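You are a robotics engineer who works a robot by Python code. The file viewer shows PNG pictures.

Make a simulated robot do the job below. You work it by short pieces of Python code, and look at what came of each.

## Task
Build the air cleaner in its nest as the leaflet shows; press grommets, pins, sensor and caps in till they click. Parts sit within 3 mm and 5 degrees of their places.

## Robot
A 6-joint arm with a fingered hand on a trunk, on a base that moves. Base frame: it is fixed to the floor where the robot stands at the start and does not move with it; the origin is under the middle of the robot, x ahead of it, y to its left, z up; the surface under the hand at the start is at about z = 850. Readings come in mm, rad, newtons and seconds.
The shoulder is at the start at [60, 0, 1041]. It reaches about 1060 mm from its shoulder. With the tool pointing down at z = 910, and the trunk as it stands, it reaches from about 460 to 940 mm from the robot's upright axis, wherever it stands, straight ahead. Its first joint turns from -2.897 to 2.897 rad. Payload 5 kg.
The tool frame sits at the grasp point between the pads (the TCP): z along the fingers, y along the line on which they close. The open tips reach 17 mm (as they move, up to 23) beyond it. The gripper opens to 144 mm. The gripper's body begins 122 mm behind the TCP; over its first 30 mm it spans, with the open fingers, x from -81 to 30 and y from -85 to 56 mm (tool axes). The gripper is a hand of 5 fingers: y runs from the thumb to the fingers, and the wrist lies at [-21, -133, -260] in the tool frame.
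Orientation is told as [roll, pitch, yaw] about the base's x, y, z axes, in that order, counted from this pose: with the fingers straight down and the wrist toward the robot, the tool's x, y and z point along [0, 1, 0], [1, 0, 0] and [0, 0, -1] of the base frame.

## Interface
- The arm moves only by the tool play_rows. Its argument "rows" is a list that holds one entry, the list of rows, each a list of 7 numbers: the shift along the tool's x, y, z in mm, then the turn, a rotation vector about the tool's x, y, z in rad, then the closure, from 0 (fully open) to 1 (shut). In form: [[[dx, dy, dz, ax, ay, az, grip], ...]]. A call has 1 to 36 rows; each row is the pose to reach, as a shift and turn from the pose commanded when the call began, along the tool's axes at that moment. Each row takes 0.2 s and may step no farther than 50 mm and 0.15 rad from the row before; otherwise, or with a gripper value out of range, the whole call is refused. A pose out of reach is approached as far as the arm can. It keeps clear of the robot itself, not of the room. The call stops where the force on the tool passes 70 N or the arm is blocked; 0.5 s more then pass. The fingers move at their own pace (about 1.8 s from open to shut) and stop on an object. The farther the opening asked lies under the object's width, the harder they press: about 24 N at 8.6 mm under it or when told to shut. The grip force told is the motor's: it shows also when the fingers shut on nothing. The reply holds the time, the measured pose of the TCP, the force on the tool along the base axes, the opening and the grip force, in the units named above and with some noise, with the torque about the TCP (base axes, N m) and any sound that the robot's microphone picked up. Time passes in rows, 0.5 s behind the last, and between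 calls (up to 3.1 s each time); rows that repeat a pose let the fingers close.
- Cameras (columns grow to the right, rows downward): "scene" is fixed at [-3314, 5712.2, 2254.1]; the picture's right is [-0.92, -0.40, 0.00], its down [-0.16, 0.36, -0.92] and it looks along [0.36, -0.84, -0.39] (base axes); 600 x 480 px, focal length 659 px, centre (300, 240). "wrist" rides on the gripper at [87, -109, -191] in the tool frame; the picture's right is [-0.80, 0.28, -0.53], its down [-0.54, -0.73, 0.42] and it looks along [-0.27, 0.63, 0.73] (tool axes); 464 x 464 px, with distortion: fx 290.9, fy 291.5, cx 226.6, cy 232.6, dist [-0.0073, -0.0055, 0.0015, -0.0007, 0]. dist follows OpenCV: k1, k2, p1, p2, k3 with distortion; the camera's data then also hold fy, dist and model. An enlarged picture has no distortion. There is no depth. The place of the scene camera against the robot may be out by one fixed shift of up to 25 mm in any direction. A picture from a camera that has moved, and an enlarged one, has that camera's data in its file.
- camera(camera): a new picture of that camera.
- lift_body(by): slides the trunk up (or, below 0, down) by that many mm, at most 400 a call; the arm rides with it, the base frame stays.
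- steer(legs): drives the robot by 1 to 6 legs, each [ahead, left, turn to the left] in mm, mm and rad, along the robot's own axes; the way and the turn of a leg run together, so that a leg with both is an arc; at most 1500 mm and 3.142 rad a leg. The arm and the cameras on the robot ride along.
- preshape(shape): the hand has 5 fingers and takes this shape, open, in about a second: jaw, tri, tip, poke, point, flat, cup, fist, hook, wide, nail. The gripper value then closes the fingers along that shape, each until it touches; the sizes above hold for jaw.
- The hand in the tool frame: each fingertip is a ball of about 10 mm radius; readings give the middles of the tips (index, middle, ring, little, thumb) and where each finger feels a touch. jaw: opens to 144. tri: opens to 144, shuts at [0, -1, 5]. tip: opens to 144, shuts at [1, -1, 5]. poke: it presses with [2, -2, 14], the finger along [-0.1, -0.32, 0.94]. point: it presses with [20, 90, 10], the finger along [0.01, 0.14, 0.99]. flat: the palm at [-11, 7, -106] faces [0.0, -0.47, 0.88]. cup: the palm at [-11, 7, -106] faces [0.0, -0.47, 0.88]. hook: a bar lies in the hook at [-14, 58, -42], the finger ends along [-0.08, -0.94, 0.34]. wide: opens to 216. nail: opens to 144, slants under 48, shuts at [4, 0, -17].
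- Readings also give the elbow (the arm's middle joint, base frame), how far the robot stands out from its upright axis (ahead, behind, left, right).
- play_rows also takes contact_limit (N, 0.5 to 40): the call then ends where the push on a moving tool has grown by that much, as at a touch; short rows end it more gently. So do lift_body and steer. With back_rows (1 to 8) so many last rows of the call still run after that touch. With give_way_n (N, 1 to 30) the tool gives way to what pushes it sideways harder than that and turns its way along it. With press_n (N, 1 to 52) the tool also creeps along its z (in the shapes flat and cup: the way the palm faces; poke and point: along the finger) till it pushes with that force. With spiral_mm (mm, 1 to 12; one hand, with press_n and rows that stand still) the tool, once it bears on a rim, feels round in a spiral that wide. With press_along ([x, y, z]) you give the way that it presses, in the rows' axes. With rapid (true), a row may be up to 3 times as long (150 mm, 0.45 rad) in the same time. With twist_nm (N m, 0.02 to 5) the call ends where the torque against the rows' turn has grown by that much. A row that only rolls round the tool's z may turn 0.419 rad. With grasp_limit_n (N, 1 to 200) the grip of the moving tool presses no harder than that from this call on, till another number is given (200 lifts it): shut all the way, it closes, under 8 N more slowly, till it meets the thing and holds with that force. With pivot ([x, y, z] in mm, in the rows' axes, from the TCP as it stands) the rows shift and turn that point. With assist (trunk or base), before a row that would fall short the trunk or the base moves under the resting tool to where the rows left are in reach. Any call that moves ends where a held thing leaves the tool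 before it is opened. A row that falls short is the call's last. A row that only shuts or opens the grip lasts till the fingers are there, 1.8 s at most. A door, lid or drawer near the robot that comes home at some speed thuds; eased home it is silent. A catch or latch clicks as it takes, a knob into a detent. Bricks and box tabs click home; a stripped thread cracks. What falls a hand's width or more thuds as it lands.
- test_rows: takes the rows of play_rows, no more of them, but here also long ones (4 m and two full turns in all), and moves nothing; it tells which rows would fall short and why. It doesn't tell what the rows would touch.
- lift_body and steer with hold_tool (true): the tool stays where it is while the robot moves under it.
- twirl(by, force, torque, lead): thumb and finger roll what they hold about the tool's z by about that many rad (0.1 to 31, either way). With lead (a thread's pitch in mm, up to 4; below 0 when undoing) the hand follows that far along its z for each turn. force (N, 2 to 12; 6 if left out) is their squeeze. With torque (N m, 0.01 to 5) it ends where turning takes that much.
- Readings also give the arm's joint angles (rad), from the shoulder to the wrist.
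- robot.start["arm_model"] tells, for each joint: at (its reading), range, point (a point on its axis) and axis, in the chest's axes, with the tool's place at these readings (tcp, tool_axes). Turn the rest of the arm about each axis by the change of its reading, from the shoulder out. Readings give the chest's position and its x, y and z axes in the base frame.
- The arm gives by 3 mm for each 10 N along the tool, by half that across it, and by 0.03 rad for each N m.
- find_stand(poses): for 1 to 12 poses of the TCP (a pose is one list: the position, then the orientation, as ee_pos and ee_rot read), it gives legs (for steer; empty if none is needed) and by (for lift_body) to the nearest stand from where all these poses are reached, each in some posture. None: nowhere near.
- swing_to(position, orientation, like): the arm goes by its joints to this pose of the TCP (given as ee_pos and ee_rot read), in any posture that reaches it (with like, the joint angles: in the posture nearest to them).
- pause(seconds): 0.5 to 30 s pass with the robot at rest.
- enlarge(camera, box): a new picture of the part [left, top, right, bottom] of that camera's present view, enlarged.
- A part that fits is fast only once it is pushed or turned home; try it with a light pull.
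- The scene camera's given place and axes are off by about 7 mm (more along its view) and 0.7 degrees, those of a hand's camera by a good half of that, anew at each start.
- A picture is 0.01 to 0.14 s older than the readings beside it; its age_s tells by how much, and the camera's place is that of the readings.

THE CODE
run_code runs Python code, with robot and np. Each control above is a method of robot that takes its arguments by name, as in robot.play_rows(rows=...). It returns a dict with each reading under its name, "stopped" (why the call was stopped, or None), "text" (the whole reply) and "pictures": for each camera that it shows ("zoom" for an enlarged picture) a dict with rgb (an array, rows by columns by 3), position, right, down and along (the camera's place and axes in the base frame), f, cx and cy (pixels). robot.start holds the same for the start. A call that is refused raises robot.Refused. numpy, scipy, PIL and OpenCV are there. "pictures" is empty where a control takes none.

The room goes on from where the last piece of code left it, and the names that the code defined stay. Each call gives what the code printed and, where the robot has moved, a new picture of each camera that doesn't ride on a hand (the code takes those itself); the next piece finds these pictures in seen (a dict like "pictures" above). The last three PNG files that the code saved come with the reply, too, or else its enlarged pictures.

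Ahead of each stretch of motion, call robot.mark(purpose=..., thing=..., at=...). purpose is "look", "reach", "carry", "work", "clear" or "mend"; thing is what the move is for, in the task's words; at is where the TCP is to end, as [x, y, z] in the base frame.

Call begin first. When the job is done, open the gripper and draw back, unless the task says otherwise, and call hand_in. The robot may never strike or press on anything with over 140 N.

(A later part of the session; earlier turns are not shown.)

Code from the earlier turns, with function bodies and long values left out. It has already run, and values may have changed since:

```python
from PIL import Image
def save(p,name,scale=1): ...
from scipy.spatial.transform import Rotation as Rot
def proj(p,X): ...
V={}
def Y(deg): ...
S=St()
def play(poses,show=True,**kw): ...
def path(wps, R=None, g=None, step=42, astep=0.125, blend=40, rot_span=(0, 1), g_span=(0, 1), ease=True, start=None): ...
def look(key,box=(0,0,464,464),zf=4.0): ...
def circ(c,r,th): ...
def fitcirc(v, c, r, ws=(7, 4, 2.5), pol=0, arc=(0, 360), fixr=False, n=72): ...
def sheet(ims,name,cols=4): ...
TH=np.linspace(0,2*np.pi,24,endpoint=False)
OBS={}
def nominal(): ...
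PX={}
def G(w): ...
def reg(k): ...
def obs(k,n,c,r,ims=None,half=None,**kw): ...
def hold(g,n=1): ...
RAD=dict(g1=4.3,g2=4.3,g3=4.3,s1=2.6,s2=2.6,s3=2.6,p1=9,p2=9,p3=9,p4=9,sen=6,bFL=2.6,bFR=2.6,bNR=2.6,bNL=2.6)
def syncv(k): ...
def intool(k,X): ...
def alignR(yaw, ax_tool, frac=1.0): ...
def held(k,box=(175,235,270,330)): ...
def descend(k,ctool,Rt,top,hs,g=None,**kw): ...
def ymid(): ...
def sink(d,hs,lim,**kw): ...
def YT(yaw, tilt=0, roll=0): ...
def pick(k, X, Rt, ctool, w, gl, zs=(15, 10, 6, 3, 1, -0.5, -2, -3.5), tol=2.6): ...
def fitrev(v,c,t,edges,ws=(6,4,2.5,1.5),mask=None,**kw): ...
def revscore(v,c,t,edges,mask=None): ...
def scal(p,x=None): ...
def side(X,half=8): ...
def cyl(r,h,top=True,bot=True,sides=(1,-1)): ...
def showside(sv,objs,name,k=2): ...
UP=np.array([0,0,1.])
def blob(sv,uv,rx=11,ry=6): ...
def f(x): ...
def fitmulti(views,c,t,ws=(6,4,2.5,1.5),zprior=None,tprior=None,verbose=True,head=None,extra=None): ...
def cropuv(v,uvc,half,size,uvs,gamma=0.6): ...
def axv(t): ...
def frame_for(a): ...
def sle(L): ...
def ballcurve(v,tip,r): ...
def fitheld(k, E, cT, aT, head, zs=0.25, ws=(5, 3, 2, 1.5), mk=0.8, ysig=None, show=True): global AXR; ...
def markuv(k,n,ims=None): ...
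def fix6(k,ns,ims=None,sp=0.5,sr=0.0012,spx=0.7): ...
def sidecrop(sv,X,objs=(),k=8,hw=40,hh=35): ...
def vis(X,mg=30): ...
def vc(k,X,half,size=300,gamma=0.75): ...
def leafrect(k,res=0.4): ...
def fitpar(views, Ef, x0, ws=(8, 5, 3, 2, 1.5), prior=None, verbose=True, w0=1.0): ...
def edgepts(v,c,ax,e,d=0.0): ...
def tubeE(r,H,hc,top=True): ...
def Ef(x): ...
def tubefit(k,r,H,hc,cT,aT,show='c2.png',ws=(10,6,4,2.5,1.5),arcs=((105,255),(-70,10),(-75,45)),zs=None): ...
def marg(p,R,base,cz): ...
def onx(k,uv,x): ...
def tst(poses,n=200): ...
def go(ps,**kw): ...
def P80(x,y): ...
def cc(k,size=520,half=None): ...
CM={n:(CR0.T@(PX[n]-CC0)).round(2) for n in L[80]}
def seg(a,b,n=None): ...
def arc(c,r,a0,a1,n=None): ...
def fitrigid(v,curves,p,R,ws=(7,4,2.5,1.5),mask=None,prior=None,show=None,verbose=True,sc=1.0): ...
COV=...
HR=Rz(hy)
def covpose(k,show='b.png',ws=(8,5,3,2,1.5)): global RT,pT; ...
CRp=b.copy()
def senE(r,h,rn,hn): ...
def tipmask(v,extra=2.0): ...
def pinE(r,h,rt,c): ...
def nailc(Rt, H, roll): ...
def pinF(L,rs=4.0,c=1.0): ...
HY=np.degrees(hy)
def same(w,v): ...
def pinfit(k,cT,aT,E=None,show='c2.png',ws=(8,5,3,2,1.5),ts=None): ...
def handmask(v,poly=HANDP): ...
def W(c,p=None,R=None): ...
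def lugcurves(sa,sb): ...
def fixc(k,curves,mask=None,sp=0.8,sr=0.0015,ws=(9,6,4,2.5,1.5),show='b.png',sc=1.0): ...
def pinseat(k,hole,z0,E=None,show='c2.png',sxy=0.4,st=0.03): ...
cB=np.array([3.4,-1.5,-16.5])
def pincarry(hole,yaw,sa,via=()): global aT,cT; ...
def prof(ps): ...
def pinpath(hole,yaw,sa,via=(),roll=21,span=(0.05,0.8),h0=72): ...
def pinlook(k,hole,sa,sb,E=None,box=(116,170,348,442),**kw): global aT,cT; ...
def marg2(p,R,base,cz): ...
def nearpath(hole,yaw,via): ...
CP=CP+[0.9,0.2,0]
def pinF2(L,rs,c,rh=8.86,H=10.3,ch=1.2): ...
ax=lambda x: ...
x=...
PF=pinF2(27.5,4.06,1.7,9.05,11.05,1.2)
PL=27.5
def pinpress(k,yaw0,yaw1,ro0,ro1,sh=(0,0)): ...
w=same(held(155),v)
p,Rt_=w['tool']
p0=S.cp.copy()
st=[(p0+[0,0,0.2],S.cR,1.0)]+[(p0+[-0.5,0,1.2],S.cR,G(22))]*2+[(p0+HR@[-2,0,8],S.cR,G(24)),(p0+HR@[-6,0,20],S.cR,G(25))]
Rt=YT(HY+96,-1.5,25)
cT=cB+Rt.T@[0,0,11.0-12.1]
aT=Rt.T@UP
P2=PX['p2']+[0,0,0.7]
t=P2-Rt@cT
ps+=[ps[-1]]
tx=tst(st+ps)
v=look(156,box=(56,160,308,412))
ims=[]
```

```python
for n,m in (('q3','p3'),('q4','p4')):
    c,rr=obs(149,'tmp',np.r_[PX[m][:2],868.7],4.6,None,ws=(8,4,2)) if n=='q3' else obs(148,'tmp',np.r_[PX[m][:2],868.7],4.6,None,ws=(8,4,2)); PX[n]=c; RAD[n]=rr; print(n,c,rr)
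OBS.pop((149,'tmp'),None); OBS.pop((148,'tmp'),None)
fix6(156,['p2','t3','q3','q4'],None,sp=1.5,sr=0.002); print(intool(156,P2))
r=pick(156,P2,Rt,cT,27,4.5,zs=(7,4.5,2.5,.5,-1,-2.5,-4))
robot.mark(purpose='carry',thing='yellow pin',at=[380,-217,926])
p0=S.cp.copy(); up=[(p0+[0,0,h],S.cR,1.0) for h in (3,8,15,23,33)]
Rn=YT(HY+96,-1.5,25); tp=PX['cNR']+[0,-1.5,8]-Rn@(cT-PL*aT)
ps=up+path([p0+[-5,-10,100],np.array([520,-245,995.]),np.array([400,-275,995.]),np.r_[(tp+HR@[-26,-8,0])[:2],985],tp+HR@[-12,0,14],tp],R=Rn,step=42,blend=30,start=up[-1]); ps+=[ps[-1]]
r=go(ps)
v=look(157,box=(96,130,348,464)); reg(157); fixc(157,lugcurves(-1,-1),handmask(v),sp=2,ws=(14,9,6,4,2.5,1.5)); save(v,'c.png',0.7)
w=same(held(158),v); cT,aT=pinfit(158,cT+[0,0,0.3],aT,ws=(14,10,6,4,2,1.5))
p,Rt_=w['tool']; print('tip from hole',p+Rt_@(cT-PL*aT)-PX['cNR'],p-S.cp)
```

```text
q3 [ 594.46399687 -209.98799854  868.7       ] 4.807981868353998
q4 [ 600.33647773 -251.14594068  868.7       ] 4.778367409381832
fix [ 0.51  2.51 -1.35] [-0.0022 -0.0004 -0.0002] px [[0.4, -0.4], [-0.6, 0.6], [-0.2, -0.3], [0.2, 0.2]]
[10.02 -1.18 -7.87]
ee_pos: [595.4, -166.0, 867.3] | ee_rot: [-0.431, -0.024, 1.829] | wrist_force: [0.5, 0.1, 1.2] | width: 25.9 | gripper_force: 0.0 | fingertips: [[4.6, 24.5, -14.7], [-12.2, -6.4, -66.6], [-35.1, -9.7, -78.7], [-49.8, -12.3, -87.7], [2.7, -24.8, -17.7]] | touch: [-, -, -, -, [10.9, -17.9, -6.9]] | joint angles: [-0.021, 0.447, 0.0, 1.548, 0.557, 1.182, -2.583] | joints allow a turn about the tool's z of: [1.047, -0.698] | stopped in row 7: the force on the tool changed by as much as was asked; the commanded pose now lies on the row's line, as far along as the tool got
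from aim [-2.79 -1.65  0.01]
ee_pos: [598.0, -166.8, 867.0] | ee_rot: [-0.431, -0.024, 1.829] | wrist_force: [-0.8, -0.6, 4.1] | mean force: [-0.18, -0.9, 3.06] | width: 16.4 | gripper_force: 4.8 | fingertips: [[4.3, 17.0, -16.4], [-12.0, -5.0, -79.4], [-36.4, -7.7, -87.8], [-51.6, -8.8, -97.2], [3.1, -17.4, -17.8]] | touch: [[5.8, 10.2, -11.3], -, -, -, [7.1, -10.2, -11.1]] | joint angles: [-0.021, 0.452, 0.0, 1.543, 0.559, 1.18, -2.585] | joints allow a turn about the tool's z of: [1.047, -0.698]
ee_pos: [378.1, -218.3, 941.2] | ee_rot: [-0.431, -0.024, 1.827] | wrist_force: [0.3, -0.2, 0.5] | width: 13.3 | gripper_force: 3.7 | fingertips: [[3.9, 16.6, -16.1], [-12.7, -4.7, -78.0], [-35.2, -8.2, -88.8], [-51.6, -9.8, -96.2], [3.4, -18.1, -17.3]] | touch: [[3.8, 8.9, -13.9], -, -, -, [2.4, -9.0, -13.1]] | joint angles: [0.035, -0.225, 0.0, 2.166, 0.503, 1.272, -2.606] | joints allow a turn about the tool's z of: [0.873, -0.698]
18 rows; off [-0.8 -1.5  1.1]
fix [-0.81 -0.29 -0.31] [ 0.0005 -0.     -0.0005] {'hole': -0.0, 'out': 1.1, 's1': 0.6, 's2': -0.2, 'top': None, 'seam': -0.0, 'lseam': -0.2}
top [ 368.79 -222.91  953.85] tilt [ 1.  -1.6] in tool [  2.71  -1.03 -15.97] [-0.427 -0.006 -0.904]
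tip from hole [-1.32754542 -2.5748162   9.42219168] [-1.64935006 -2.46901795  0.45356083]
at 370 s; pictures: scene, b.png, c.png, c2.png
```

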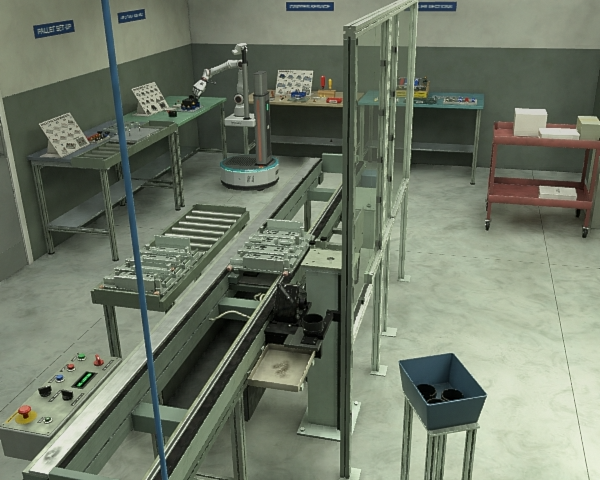

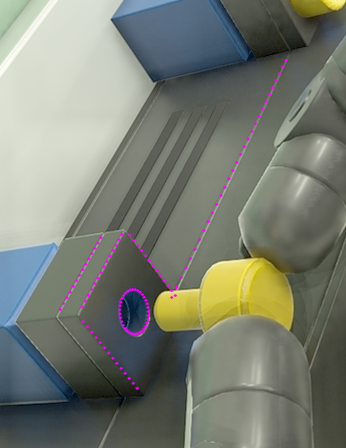

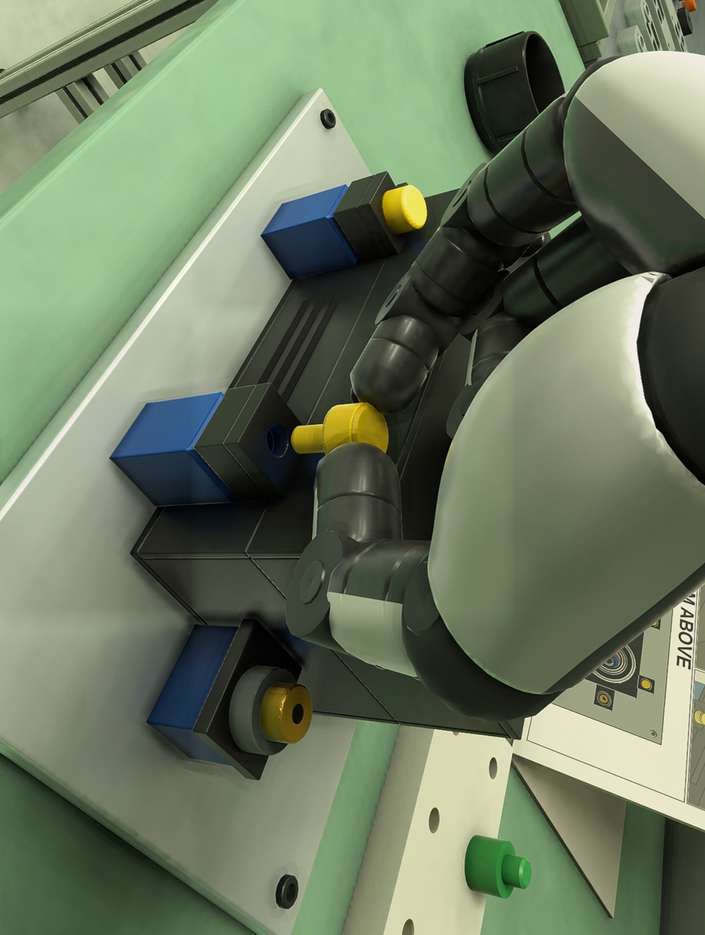

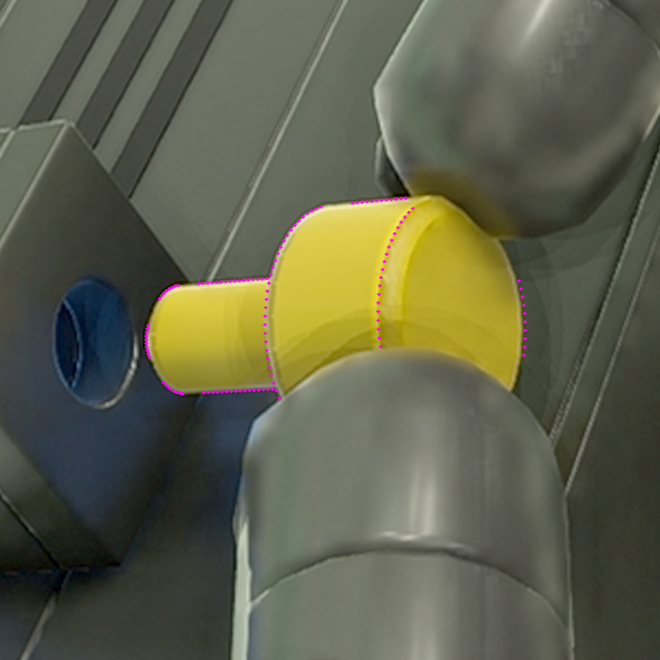

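```python
cT,aT=pinfit(158,np.array([2.05,-0.15,-14.55]),aT,ws=(6,4,2,1.5),show=None)
p,Rt_=V[158]['tool']; print('tip from hole',p+Rt_@(cT-PL*aT)-PX['cNR'])
bT=cT-PL*aT; r=descend(157,bT,S.cR,PX['cNR'],(6.5,4.5,3.5,3.5))
v=look(159,box=(96,130,348,464)); reg(159); fixc(159,lugcurves(-1,-1),handmask(v),sp=1.5,show=None)
w=same(held(160),v); cT,aT=pinfit(160,cT,aT,ws=(8,6,4,2,1.5),show=None)
p,Rt_=w['tool']; tipw=p+Rt_@(cT-PL*aT); print('tip from hole',tipw-PX['cNR'],p-S.cp)
c,rr,e=fitcirc(w,PX['cNR'],4.9,ws=(5,3,2),arc=(-110,110),fixr=True); print('hole',(c-PX['cNR']).round(2),rr,e)
Image.fromarray(cropuv(w,proj(w,tipw+[0,0,8])[0],125,800,np.vstack([fitpar.used[0],proj(w,circ(PX['cNR'],4.9,TH))]),0.6)).save('a.png')
```

```text
top [ 369.66 -221.71  952.78] tilt [ 1.1 -1.3] in tool [  2.13  -0.12 -14.5 ] [-0.431 -0.    -0.902]
tip from hole [-0.52782495 -1.55451135  8.3518917 ]
ee_pos: [378.3, -215.9, 935.9] | ee_rot: [-0.438, -0.026, 1.818] | wrist_force: [0.4, -0.4, 0.1] | width: 13.7 | gripper_force: 2.4 | fingertips: [[3.9, 16.6, -16.1], [-12.2, -4.7, -77.4], [-34.9, -7.4, -86.6], [-51.2, -10.7, -94.3], [3.2, -17.4, -18.2]] | touch: [[4.2, 9.2, -13.6], -, -, -, [0.8, -10.8, -14.6]] | joint angles: [0.03, -0.227, 0.0, 2.182, 0.525, 1.241, -2.604] | joints allow a turn about the tool's z of: [0.873, -0.698]
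from seat [0.53 1.84 3.7 ]
fix [-0.6   0.26 -0.79] [-0.0006  0.0004  0.0006] {'hole': -0.2, 'out': -0.2, 's1': 0.0, 's2': -0.3, 'top': None, 'seam': -0.5, 'lseam': 0.0}
top [ 370.22 -218.61  947.26] tilt [ 0.4 -0.5] in tool [  2.    -0.03 -14.57] [-0.429  0.016 -0.903]
tip from hole [0.35592135 1.18469143 2.81961345] [ 0.11525354  1.43488632 -0.78359831]
hole [-0.18  0.41  0.  ] 4.9 0.06216655878790878
at 371 s; pictures: scene, a.png
```

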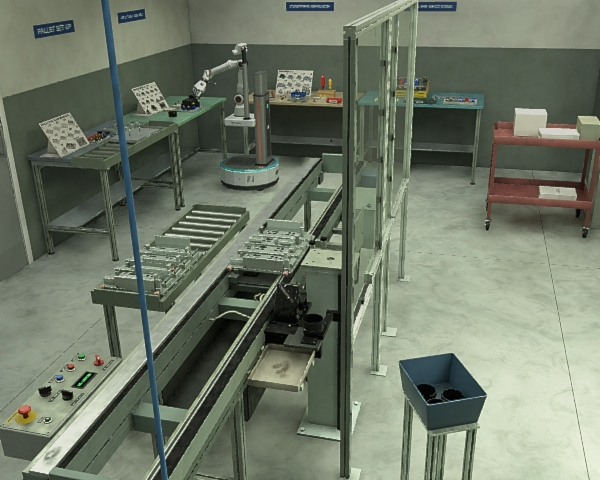

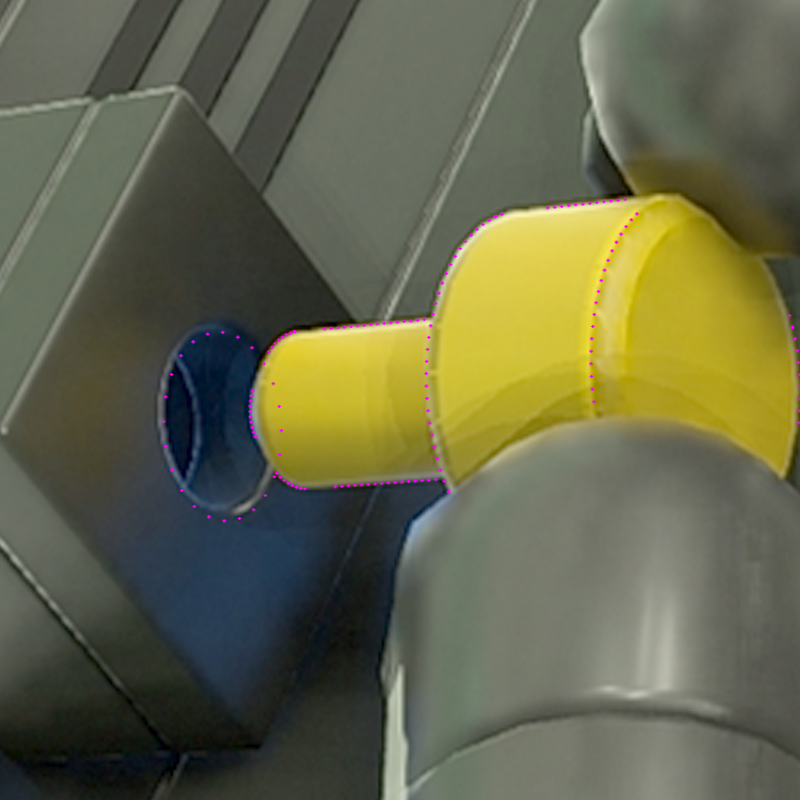

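```python
r=sink(np.array([0.45,0.7,0]),(0.7,1.8,3,4.2,5.6,7,8.5,10,11.5,13),3)
v=look(161,box=(116,170,348,442)); reg(161); fixc(161,lugcurves(-1,-1),handmask(v),show=None,sp=1.2)
w=same(held(162),v); p,Rt_=w['tool']; X=pinseat(162,PX['cNR'],(p+Rt_@cT)[2],E=PF[:5])
```

```text
ee_pos: [378.3, -218.8, 927.6] | ee_rot: [-0.438, -0.026, 1.818] | wrist_force: [0.0, -0.1, 1.0] | width: 14.1 | gripper_force: 3.1 | fingertips: [[3.9, 16.6, -16.1], [-12.2, -4.7, -77.4], [-34.9, -7.4, -86.6], [-51.2, -10.7, -94.3], [3.2, -17.4, -18.2]] | touch: [[4.3, 9.3, -14.0], -, -, -, [3.4, -9.5, -13.9]] | joint angles: [0.033, -0.22, 0.0, 2.199, 0.539, 1.227, -2.623] | joints allow a turn about the tool's z of: [0.873, -0.698] | stopped in row 10: the force on the tool changed by as much as was asked; the commanded pose now lies on the row's line, as far along as the tool got
sank [ 0.98 -0.36 -8.1 ]
fix [-1.3   0.24 -0.33] [-0.      0.0001 -0.    ] {'hole': -1.1, 'out': -0.1, 's1': -0.0, 's2': -0.0, 'top': None, 'seam': None, 'lseam': 0.2}
top [ 0.44 -0.72 21.45] tilt [ 1.6 -1.7] in tool [  1.52   0.15 -13.79]
at 373 s; pictures: scene, c2.png
```

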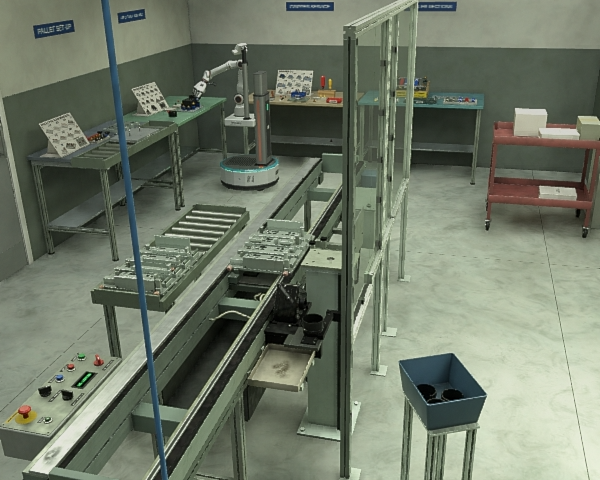

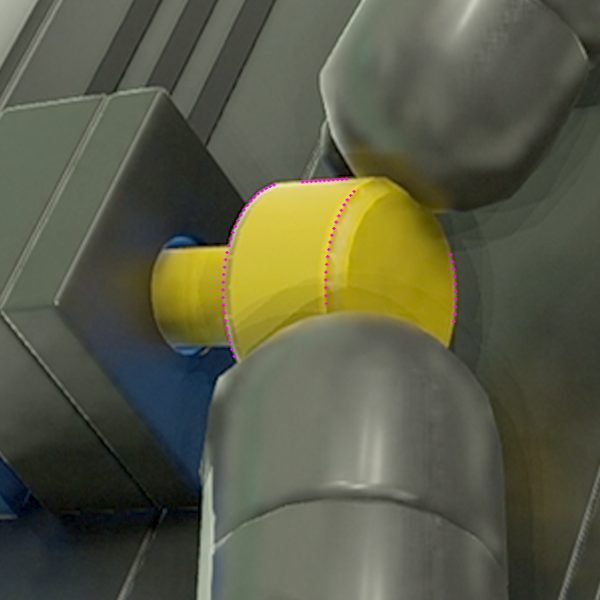

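```python
robot.mark(purpose='work',thing='yellow pin',at=[378,-218,917])
r=pinpress(161,HY+96.4,HY+97.5,25,27,(-0.3,0.5))
v=look(163,box=(56,100,348,464)); reg(163); fixc(163,lugcurves(-1,-1),handmask(v),show=None,sp=1.2); save(v,'a.png',0.7)
w=same(held(164),v); p,Rt_=w['tool']; X=pinseat(164,PX['cNR'],(p+Rt_@cT)[2],E=PF[:5],st=0.01,sxy=0.2)
```

```text
ee_pos: [379.2, -217.9, 915.5] | ee_rot: [-0.474, -0.028, 1.85] | wrist_force: [-0.8, -0.7, 4.2] | width: 14.0 | gripper_force: 14.0 | fingertips: [[4.0, 15.6, -16.8], [-11.1, -3.0, -83.0], [-36.1, -5.9, -93.6], [-51.3, -7.9, -99.9], [1.1, -17.4, -18.6]] | touch: [[3.9, 9.8, -13.3], -, -, -, [2.2, -8.3, -13.7]] | joint angles: [0.04, -0.216, 0.0, 2.232, 0.585, 1.206, -2.704] | joints allow a turn about the tool's z of: [0.873, -0.524] | heard: snap | stopped in row 14: the force on the tool changed by as much as was asked; the commanded pose now lies on the row's line, as far along as the tool got
14 rows; off [ 2.2 -0.4 12.6]
fix [-0.95  0.84  0.1 ] [-0.     -0.0001  0.    ] {'hole': None, 'out': 1.5, 's1': 0.1, 's2': None, 'top': None, 'seam': None, 'lseam': -0.2}
top [ 0.31  0.1  12.09] tilt [1.  0.4] in tool [  1.13   0.02 -15.53]
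at 377 s; pictures: scene, a.png, c2.png
```

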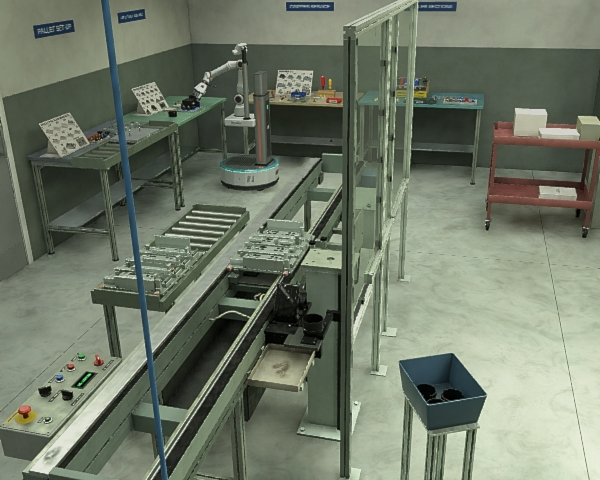

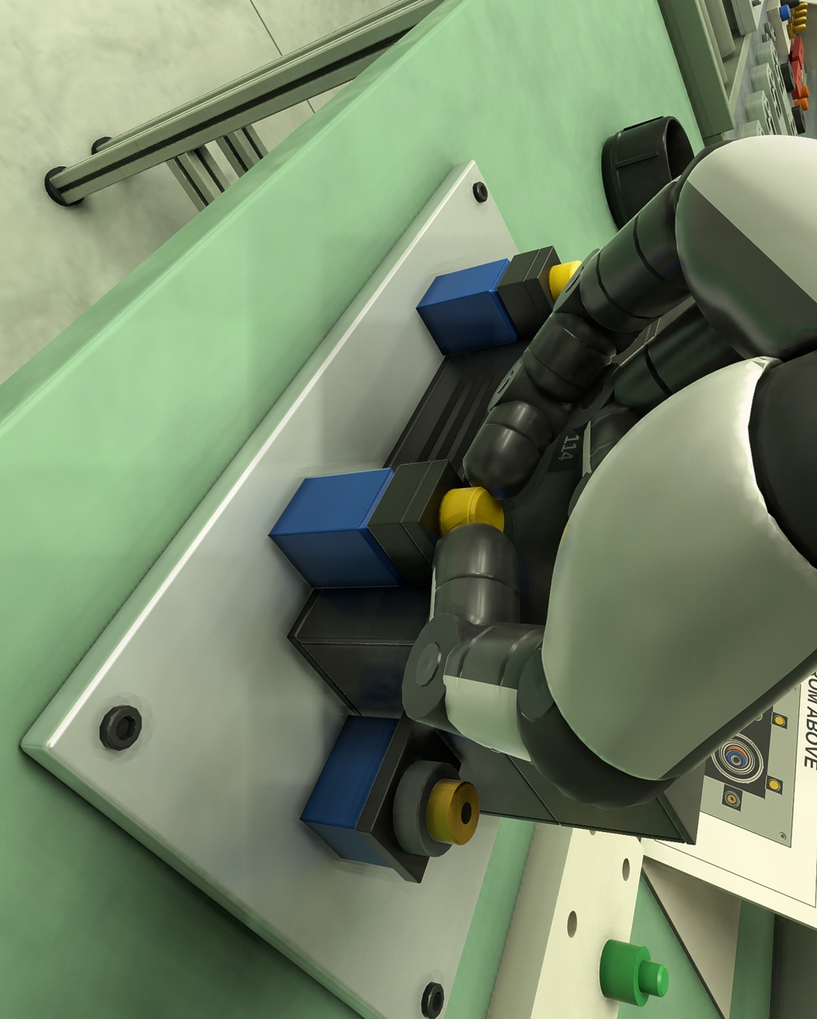

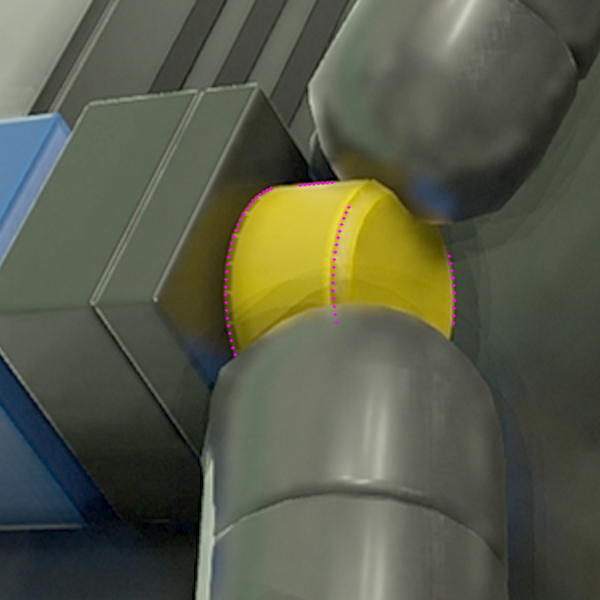

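```python
robot.mark(purpose='clear',thing='yellow pin',at=[365,-225,990])
syncv(163); p0=S.cp.copy()
st=[(p0+[0,0,0.2],S.cR,1.0)]+[(p0+[-0.5,0,1.5],S.cR,G(23))]*2+[(p0+HR@[-2,0,8],S.cR,G(24)),(p0+HR@[-6,0,20],S.cR,G(25))]
Rt=YT(35,-1.5,15); SB=PX['sen']-[0,0,9.3]   # middle of the body's shoulder
cT=cB+Rt.T@[0,0,2.2]; aT=Rt.T@UP; t=SB-Rt@cT; print(t)
ps=path([p0+HR@[-12,-8,80],np.array([440,-255,1005.]),np.r_[t[:2]+[-40,-8],975],t+[0,0,50],t+[0,0,27]],R=Rt,g=G(33),step=42,blend=35,rot_span=(0.25,0.85),g_span=(0.3,0.8),start=st[-1]); ps+=[ps[-1]]
tx=tst(st+ps); print(len(ps),tx); assert tx.startswith('every')
r=play(st,show=False,grasp_limit_n=5)
robot.mark(purpose='reach',thing='green sensor',at=[float(q) for q in t.round()])
r=go(ps)
v=look(165,box=(56,160,308,412)); reg(165); save(v,'a.png',0.8); ims=[]; fix6(165,['sen','q3','t3'],ims,sp=1.2,sr=0.0015); print(intool(165,SB)); sheet(ims,'b.png',3)
```

```text
[ 645.09107446 -209.04979298  867.31600912]
17 every row is in reach
ee_pos: [646.0, -209.7, 892.8] | ee_rot: [-0.266, -0.024, 0.614] | wrist_force: [0.3, -0.3, -0.4] | width: 32.8 | gripper_force: 0.1 | fingertips: [[3.1, 26.9, -17.2], [-12.9, -5.7, -66.7], [-34.5, -9.5, -78.6], [-51.1, -11.4, -88.3], [2.3, -26.7, -17.9]] | joint angles: [-0.162, 0.353, 0.0, 1.592, -0.15, 0.559, -0.545] | joints allow a turn about the tool's z of: [0.0, -1.396]
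17 rows; off [ 0.9 -0.7 -1.5]
fix [ 0.78  0.29 -0.85] [-0.0003 -0.0003 -0.0001] px [[0.5, -0.1], [-0.5, -0.2], [0.0, 0.3]]
[10.37 -3.62  3.77]
at 382 s; pictures: scene, a.png, b.png
```

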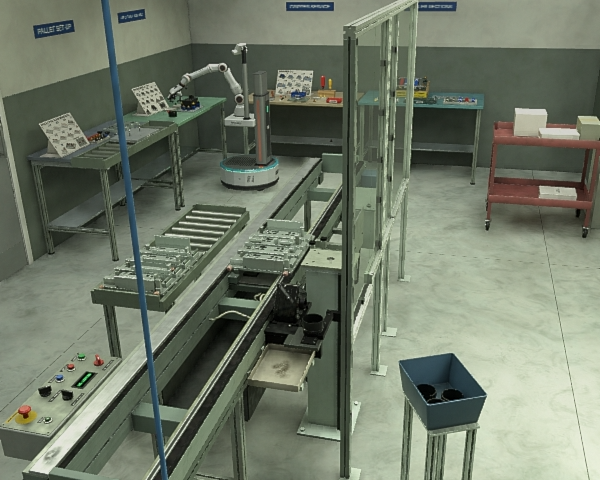

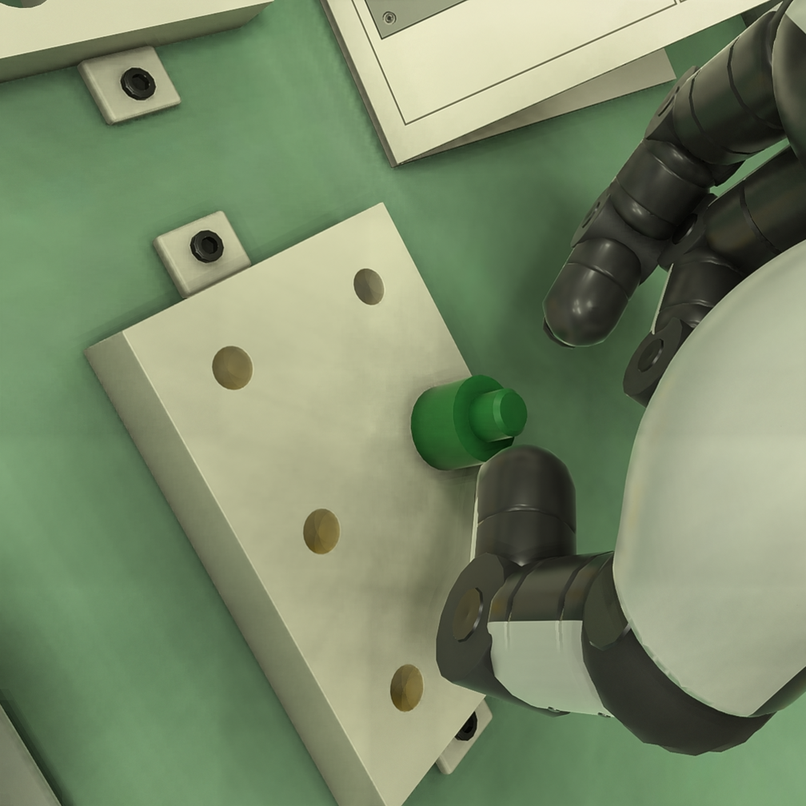

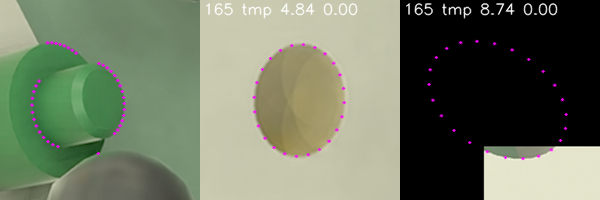

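```python
fix6(165,['sen','q3','q4'],None,sp=1.2,sr=0.0015)
w=same(held(166,box=(165,245,255,335)),V[165])
def senF(r,h,rn,hn,cn): return [('C',r,0,-75,75,30),('C',r,0,225,265,10),('C',r,-h,-80,80,30),('L',r,-1,-h+1,-1),('C',rn,0,-70,70,16),('C',rn,hn-cn,-70,70,16),('C',rn-cn,hn,120,240,16),('L',rn,2,hn-2,-1),('L',rn,2,hn-2,1)]
x=fitpar([(w,tipmask(w,0.8))],lambda x:[(x[:3],UP,senF(*x[3:]))],np.r_[SB,11,16,6,9.5,1.0],ws=(8,6,4,3,2,1.5),prior=lambda y:np.r_[(y[2]-y[4]-868.7)/0.05])
Image.fromarray(cropuv(w,proj(w,x[:3]-[0,0,3])[0],130,600,fitpar.used[0],0.6)).save('a.png')
SB=x[:3].copy(); SP=x[3:].copy()
r=descend(165,cT,Rt,SB,(18,10,4,1,0,0),g=G(32))
v=look(167,box=(56,160,308,412)); reg(167); fix6(167,['q3','q4'],None,sp=1.2,sr=0.0015); print(intool(167,SB),cT)
```

```text
fix [ 0.78  0.38 -0.83] [ 0.0005 -0.0003 -0.0002] px [[0.6, 0.4], [-0.4, 0.4], [-0.1, -1.0]]
Traceback (most recent call last):
  File "code225", line 4, in <module>
    x=fitpar([(w,tipmask(w,0.8))],lambda x:[(x[:3],UP,senF(*x[3:]))],np.r_[SB,11,16,6,9.5,1.0],ws=(8,6,4,3,2,1.5),prior=lambda y:np.r_[(y[2]-y[4]-868.7)/0.05])
  File "code128", line 19, in fitpar
    s=least_squares(f,x); x=s.x
  File "code128", line 16, in f
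    e=((pts(v,y)-E)*nr).sum(1)[ok]; out.append(e/np.sqrt(np.sqrt(1+(e/0.6)**2)))
        ~~~~~~~~^~
ValueError: operands could not be broadcast together with shapes (182,2) (179,2)
at 382 s; pictures: 1655_zoom.png
```

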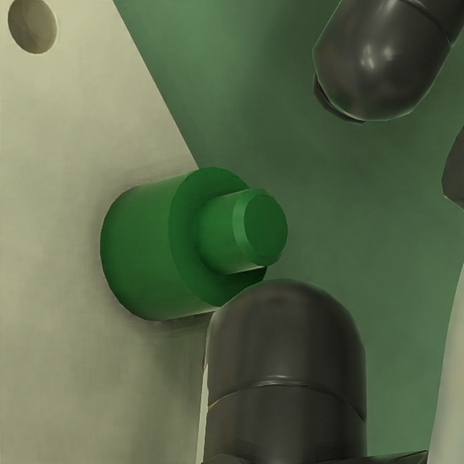

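```python
def senF(r,h,rn,hn,cn): return [('C',r,0,-75,75,30),('C',r,0,225,265,10),('C',r,-h,-80,80,30),('L',r,-1,-14,-1),('C',rn,0,-70,70,16),('C',rn,hn-cn,-70,70,16),('C',rn-cn,hn,120,240,16),('L',rn,2,7,-1),('L',rn,2,7,1)]
x=fitpar([(w,tipmask(w,0.8))],lambda x:[(x[:3],UP,senF(*x[3:]))],np.r_[SB,11,16,6,9.5,1.0],ws=(8,6,4,3,2,1.5),prior=lambda y:np.r_[(y[2]-y[4]-868.7)/0.05])
Image.fromarray(cropuv(w,proj(w,x[:3]-[0,0,3])[0],130,600,fitpar.used[0],0.6)).save('a.png')
assert np.linalg.norm(x[:3]-SB)<1.5
SB=x[:3].copy(); SP=x[3:].copy()
r=descend(165,cT,Rt,SB,(18,10,4,1,0,0),g=G(32))
v=look(167,box=(56,160,308,412)); reg(167); fix6(167,['q3','q4'],None,sp=1.2,sr=0.0015); print(intool(167,SB),cT)
```

```text
par [ 639.05 -203.9   884.64   10.8    15.94    5.97    9.96    1.17] med 0.21
ee_pos: [643.4, -208.5, 868.4] | ee_rot: [-0.266, -0.022, 0.624] | wrist_force: [0.0, 0.7, 0.1] | width: 32.8 | gripper_force: 0.1 | fingertips: [[3.1, 26.9, -17.2], [-12.9, -5.7, -66.7], [-34.5, -9.5, -78.6], [-51.1, -11.4, -88.3], [2.3, -26.7, -17.9]] | joint angles: [-0.162, 0.368, 0.0, 1.632, -0.12, 0.496, -0.548] | joints allow a turn about the tool's z of: [0.0, -1.571]
from seat [-1.55  0.47  0.98]
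fix [ 1.83  0.62 -1.76] [ 0.0001 -0.0001  0.0005] px [[0.0, 1.2], [-0.1, -2.1]]
[  2.82  -1.58 -19.17] [  2.8305981   -1.44437302 -18.62430862]
at 383 s; pictures: scene, a.png
```

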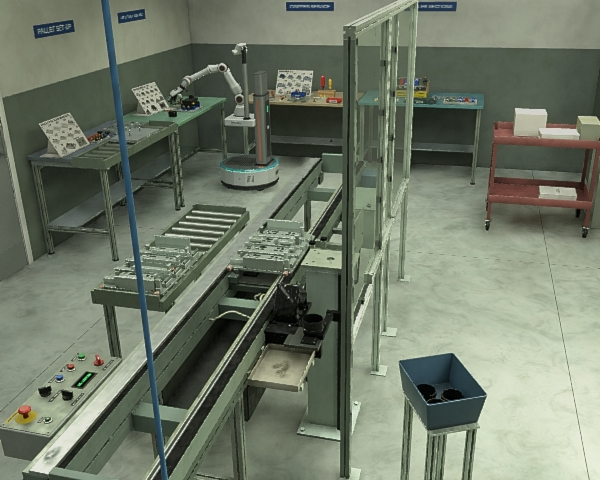

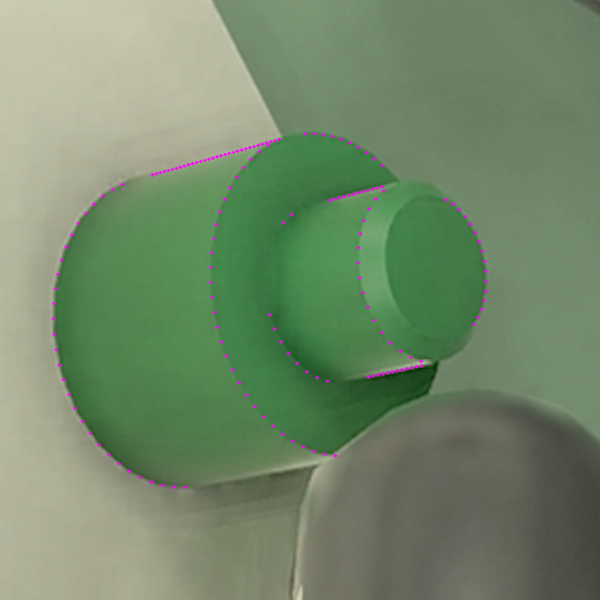

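```python
r=play(hold(1.0,2),grasp_limit_n=6)
SF0=senF(10.85,16,6,10,1.17)
v=look(168,box=(56,160,308,412)); reg(168); fix6(168,['q3','q4'],None,sp=1.2,sr=0.0015)
w=same(held(169),v); cT,aT=pinfit(169,intool(168,SB),v['tool'][1].T@UP,E=SF0,show='b.png')
robot.mark(purpose='carry',thing='green sensor',at=[float(q) for q in (PX['cboss']+[0,0,-2]).round()])
p0=S.cp.copy(); up=[(p0+[0,0,h],S.cR,1.0) for h in (3,8,15,23,33)]
Rn=alignR(14,aT); print(np.degrees(Rot.from_matrix(Y(14).T@Rn).as_rotvec()))
tp=PX['cboss']+[0,0,16+15+12]-Rn@cT
ps=up+path([p0+[-10,5,115],tp+[45,-18,12],tp],R=Rn,step=42,blend=35,rot_span=(0.1,0.85),start=up[-1]); ps+=[ps[-1]]
r=go(ps)
v=look(170,box=(56,130,348,464)); reg(170); save(v,'a.png',0.75)
```

```text
ee_pos: [643.4, -208.6, 868.4] | ee_rot: [-0.266, -0.022, 0.624] | wrist_force: [0.2, -0.8, 0.0] | mean force: [0.04, -0.19, 0.12] | width: 18.7 | gripper_force: 5.9 | fingertips: [[4.5, 18.3, -16.0], [-12.1, -5.4, -73.0], [-35.3, -9.9, -83.2], [-51.2, -10.6, -92.3], [3.0, -21.9, -18.1]] | touch: [[2.0, 11.0, -15.7], -, -, -, [2.2, -10.7, -18.3]] | joint angles: [-0.162, 0.367, 0.0, 1.632, -0.12, 0.496, -0.548] | joints allow a turn about the tool's z of: [0.0, -1.571]
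fix [ 1.57  0.66 -1.57] [ 0.0002 -0.0001  0.0003] px [[0.2, 0.7], [-0.2, -0.7]]
top [ 639.29 -203.64  884.77] tilt [0.8 1. ] in tool [  2.79  -0.94 -19.05] [-0.258  0.043 -0.965]
[ -2.51291322 -14.94459627  -0.        ]
ee_pos: [439.5, -101.3, 988.8] | ee_rot: [-0.267, -0.043, 0.257] | wrist_force: [-0.6, -0.2, 0.5] | width: 16.9 | gripper_force: 6.1 | fingertips: [[4.5, 18.3, -16.0], [-12.4, -3.2, -83.2], [-35.8, -5.2, -92.9], [-51.1, -8.1, -100.9], [5.1, -20.3, -17.8]] | touch: [[3.4, 10.6, -16.1], -, -, -, [5.6, -11.9, -18.0]] | joint angles: [-0.661, 0.007, 0.0, 1.792, -0.976, 1.093, 0.457] | joints allow a turn about the tool's z of: [1.745, -2.269]
16 rows; off [-2.5 -1.5  2.2]
at 388 s; pictures: scene, b.png, a.png
```

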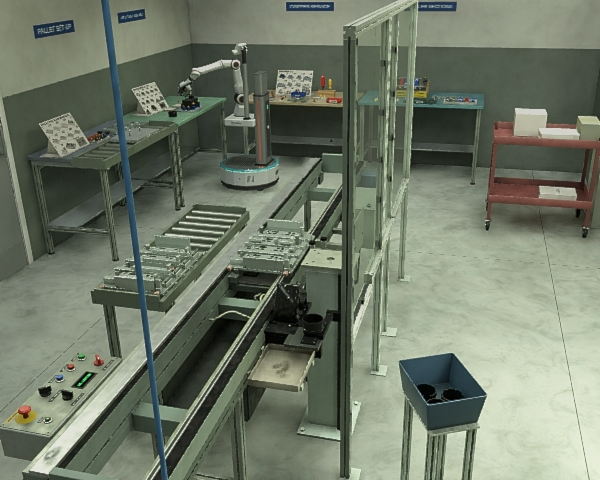

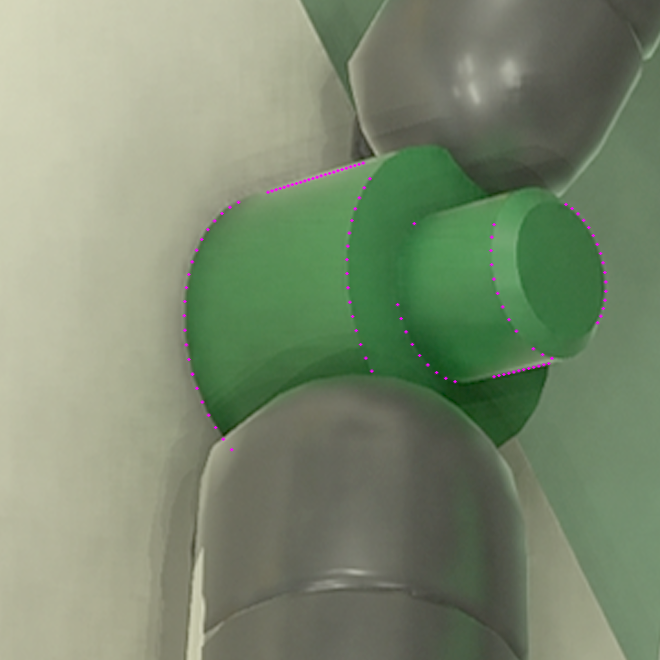

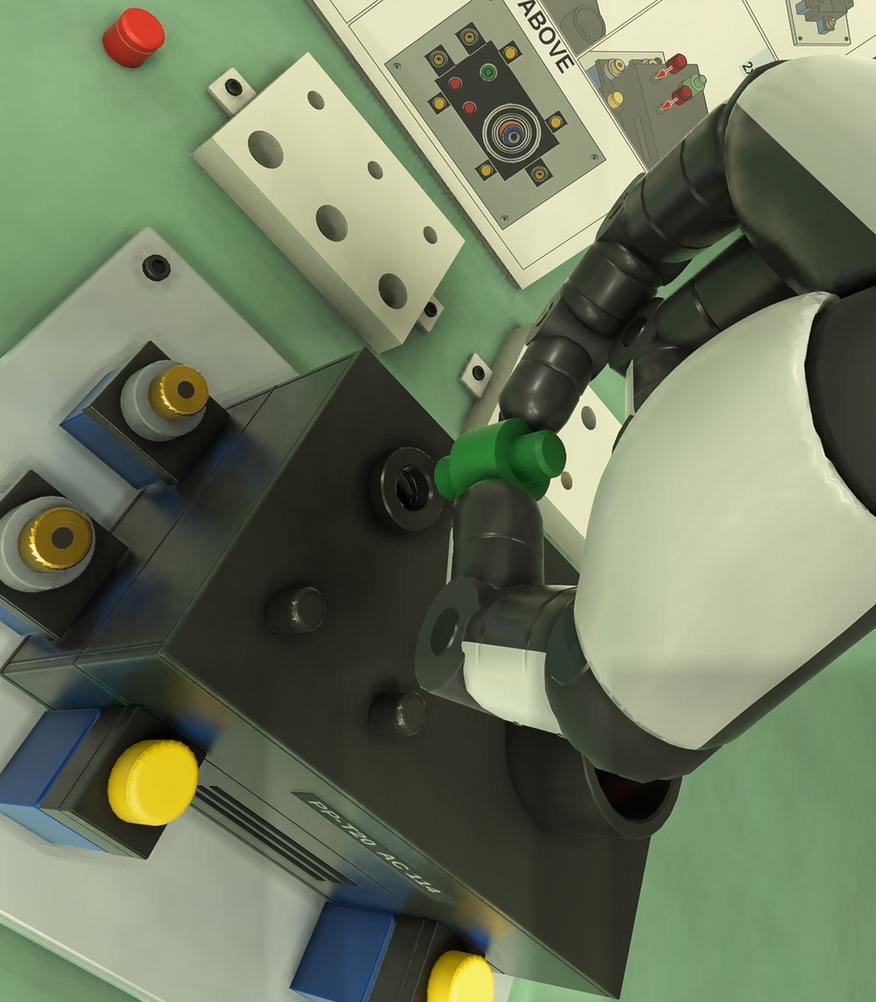

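```python
ims=[]; fix6(170,['t1','t2','t3','u1','u2'],None,sp=1.2,sr=0.0015); fix6(170,['t1','t2','t3','u1','u2','bFL'],ims,sp=1.2,sr=0.0015); v=V[170]
COV2={n:COV[n] for n in ('left','near','boss','bossb','n1','n2','spb')}; COV2['far']=seg((49.9,62,39.2),(49.9,87,39.2)); COV2['near']=seg((-50,-85,39.2),(-50,86,39.2)); COV2['right']=seg((-46,-90,39.2),(0,-90,39.2)); COV2['spb']=arc([0,-36,39.2],26,110,170)
COV2['seamL']=seg((-46,90,-5.9),(46,90,-5.9))
a,b=fitrigid(v,COV2,CP,CRp,ws=(10,7,4,2.5,1.5),mask=handmask(v),prior=lambda y:np.r_[(y[2])/0.15,y[3:5]/0.0007],show='b.png',sc=0.8)
NC=np.mean([PX[n] for n in ('bFL','bFR','bNL','bNR')],0); print('nest centre',NC,'cover from nest',(HR.T@(a-NC))[:2].round(2))
for n in ('SN','SF'):
    c,rr=obs(170,'tmp',PX[n],2.68,ims,ws=(10,6,3,2),pol=1); OBS.pop((170,'tmp')); print(n,(c-PX[n]).round(2),rr)
CP,CRp=a,b
for n in CM: PX[n]=CP+CRp@CM[n]
w=same(held(171),v); p,Rt_=w['tool']; c0=p+Rt_@cT; a0=Rt_@aT; d=(c0-w['position'])/np.linalg.norm(c0-w['position'])
def senG(L,rs,c): return SF0+[('C',rs,-L+c,-85,-50,8),('C',rs,-L+c,50,85,8),('C',rs-c,-L,-30,30,10),('L',rs,-23,-26,-1)]
for L0 in (27,30):
    x=fitpar([(w,tipmask(w,0.8))],lambda x:[(x[:3],ax(x),senG(*x[5:]))],np.r_[c0,a0[:2]/a0[2],L0,5.8,1.5],ws=(14,10,6,4,3,2,1.5),prior=lambda y:np.r_[(y[:3]-c0)@d/0.15,(y[7]-1.5)/0.3])
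print(np.degrees(x[3:5]),Rt_.T@(x[:3]-p)); tipw=x[:3]-x[5]*ax(x); print('tip',tipw-PX['cboss'])
Image.fromarray(cropuv(w,proj(w,tipw+[0,0,8])[0],170,900,np.vstack([fitpar.used[0],proj(w,circ(PX['cboss'],6.2,TH))]),0.55)).save('a.png')
```

```text
fix [ 0.35  0.96 -0.14] [0.0001 0.0001 0.0004] px [[0.2, 0.1], [0.1, 0.0], [0.2, -0.1], [-0.0, -0.1], [-0.6, -0.0]]
fix [ 0.6   0.89 -0.29] [0.0002 0.0003 0.0007] px [[0.0, 0.0], [-0.0, 0.0], [0.1, -0.0], [-0.1, -0.2], [-0.6, -0.0], [0.3, 0.0]]
pose [ 424.33 -151.18  916.95] [-0.01  0.    7.85] sd [0.05 0.05 0.07] [0.03 0.04 0.02]
   res {'left': -0.1, 'near': 0.0, 'boss': -0.3, 'bossb': -0.4, 'n1': 0.6, 'n2': 0.6, 'spb': 0.1, 'far': -0.0, 'right': 0.2, 'seamL': 0.6}
nest centre [ 424.70690365 -151.21419838  864.2766562 ] cover from nest [-0.37  0.08]
SN [-1.23 -0.05  0.  ] 2.724912256813245
SF [-1.22  0.01  0.  ] 2.7044596575570448
par [ 436.89  -91.78 1005.46   -0.01   -0.01   28.18    5.99    1.46] med 0.23
par [ 436.89  -91.78 1005.46   -0.01   -0.01   28.18    5.99    1.46] med 0.23
[-0.42647744 -0.50652679] [  3.66554777  -0.70508559 -18.68113186]
tip [-1.3822302   1.15000302 15.88044002]
at 388 s; pictures: b.png, a.png
```

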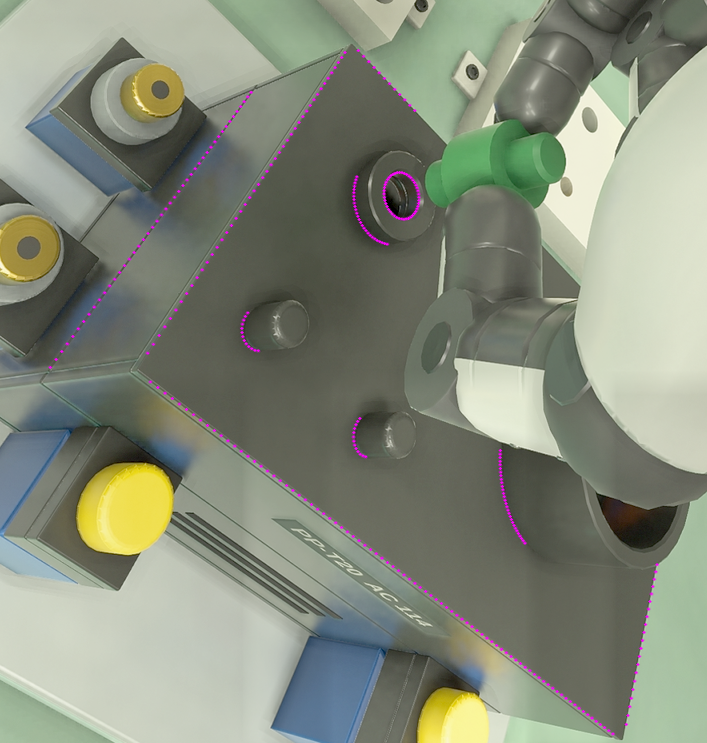

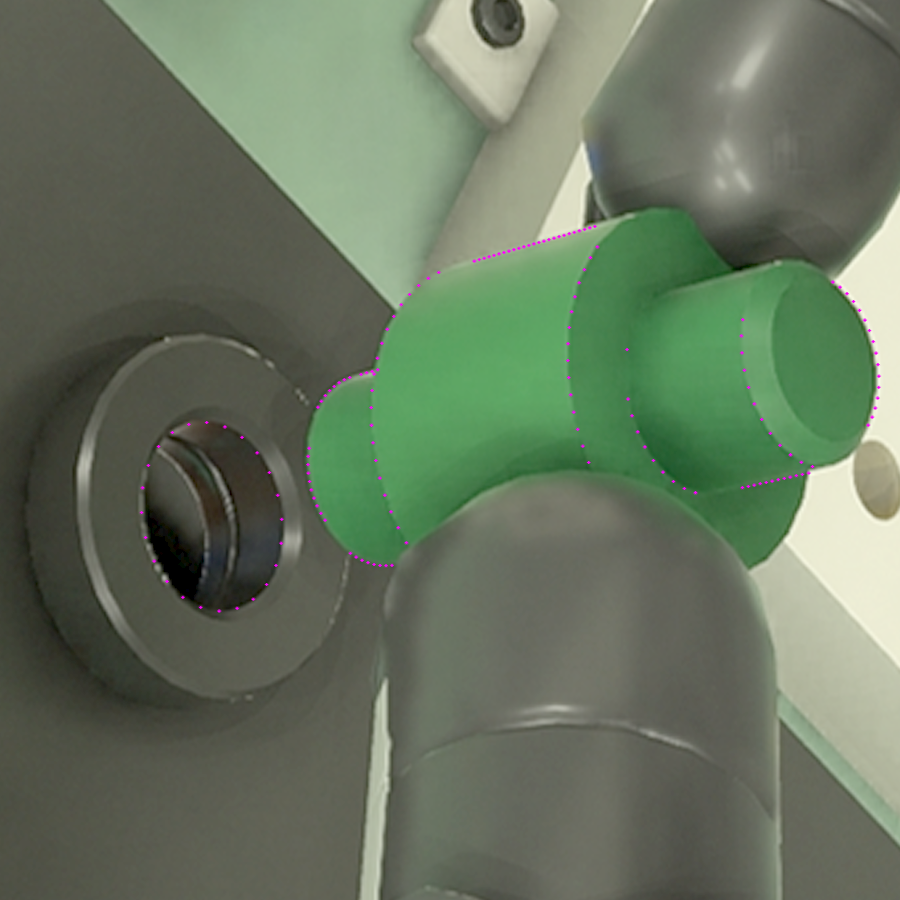

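```python
PF=senG(28.15,6.0,1.46); PL=28.15; cT=Rt_.T@(x[:3]-p); aT=Rt_.T@ax(x)
bT=cT-PL*aT; Rn=alignR(14,aT); r=descend(170,bT,Rn,PX['cboss'],(12,8,5,3.8,3.8))
def covcurves(names=('left','near','boss','bossb','n1','n2','far','seamL')): return {n:W(COV2[n]) for n in names}
def partlook(k,hole,rh,names,box=(56,130,348,464),half=150):
    global cT,aT
    v=look(k,box=box); reg(k); fixc(k,covcurves(names),handmask(v),sp=1.2,show=None)
    w=same(held(k+1),v); cT,aT=pinfit(k+1,cT,aT,ws=(8,6,4,2,1.5),show=None)
    p,Rt_=w['tool']; tipw=p+Rt_@(cT-PL*aT); print('tip from hole',(tipw-hole).round(2),'vs cmd',(p-S.cp).round(2))
    Image.fromarray(cropuv(w,proj(w,tipw+[0,0,8])[0],half,800,np.vstack([fitpar.used[0],proj(w,circ(hole,rh,TH))]),0.55)).save('a.png'); return tipw-hole
d=partlook(172,PX['cboss'],6.2,('left','near','bossb','n1','n2','far','seamL'))
c,rr,e=fitcirc(V[173],PX['cboss'],6.2,ws=(5,3,2),arc=(-90,90),fixr=True); print('hole',(c-PX['cboss']).round(2),rr,e)
```

```text
ee_pos: [441.9, -100.8, 975.6] | ee_rot: [-0.271, -0.03, 0.247] | wrist_force: [0.2, -0.6, 0.2] | width: 17.0 | gripper_force: 6.2 | fingertips: [[4.5, 18.3, -16.0], [-12.4, -3.2, -83.2], [-35.8, -5.2, -92.9], [-51.1, -8.1, -100.9], [3.8, -20.4, -17.1]] | touch: [[3.6, 10.9, -16.8], -, -, -, [4.1, -10.8, -18.0]] | joint angles: [-0.656, 0.023, 0.0, 1.803, -0.976, 1.08, 0.475] | joints allow a turn about the tool's z of: [1.745, -2.269]
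from seat [ 0.06 -0.11  3.  ]
fix [ 0.83 -0.66 -1.46] [-0.001  -0.0003  0.0008] {'left': -0.0, 'near': 0.0, 'bossb': 0.6, 'n1': 0.5, 'n2': -0.2, 'far': 1.4, 'seamL': 0.0}
top [439.65 -93.84 991.41] tilt [ 0.2 -0.1] in tool [  3.41  -0.73 -18.7 ] [-0.269  0.035 -0.962]
tip from hole [ 1.07 -1.12  1.85] vs cmd [ 1.08 -0.87 -2.06]
hole [-0.48  0.12  0.  ] 6.2 0.05553363652665988
at 389 s; pictures: scene, a.png
```

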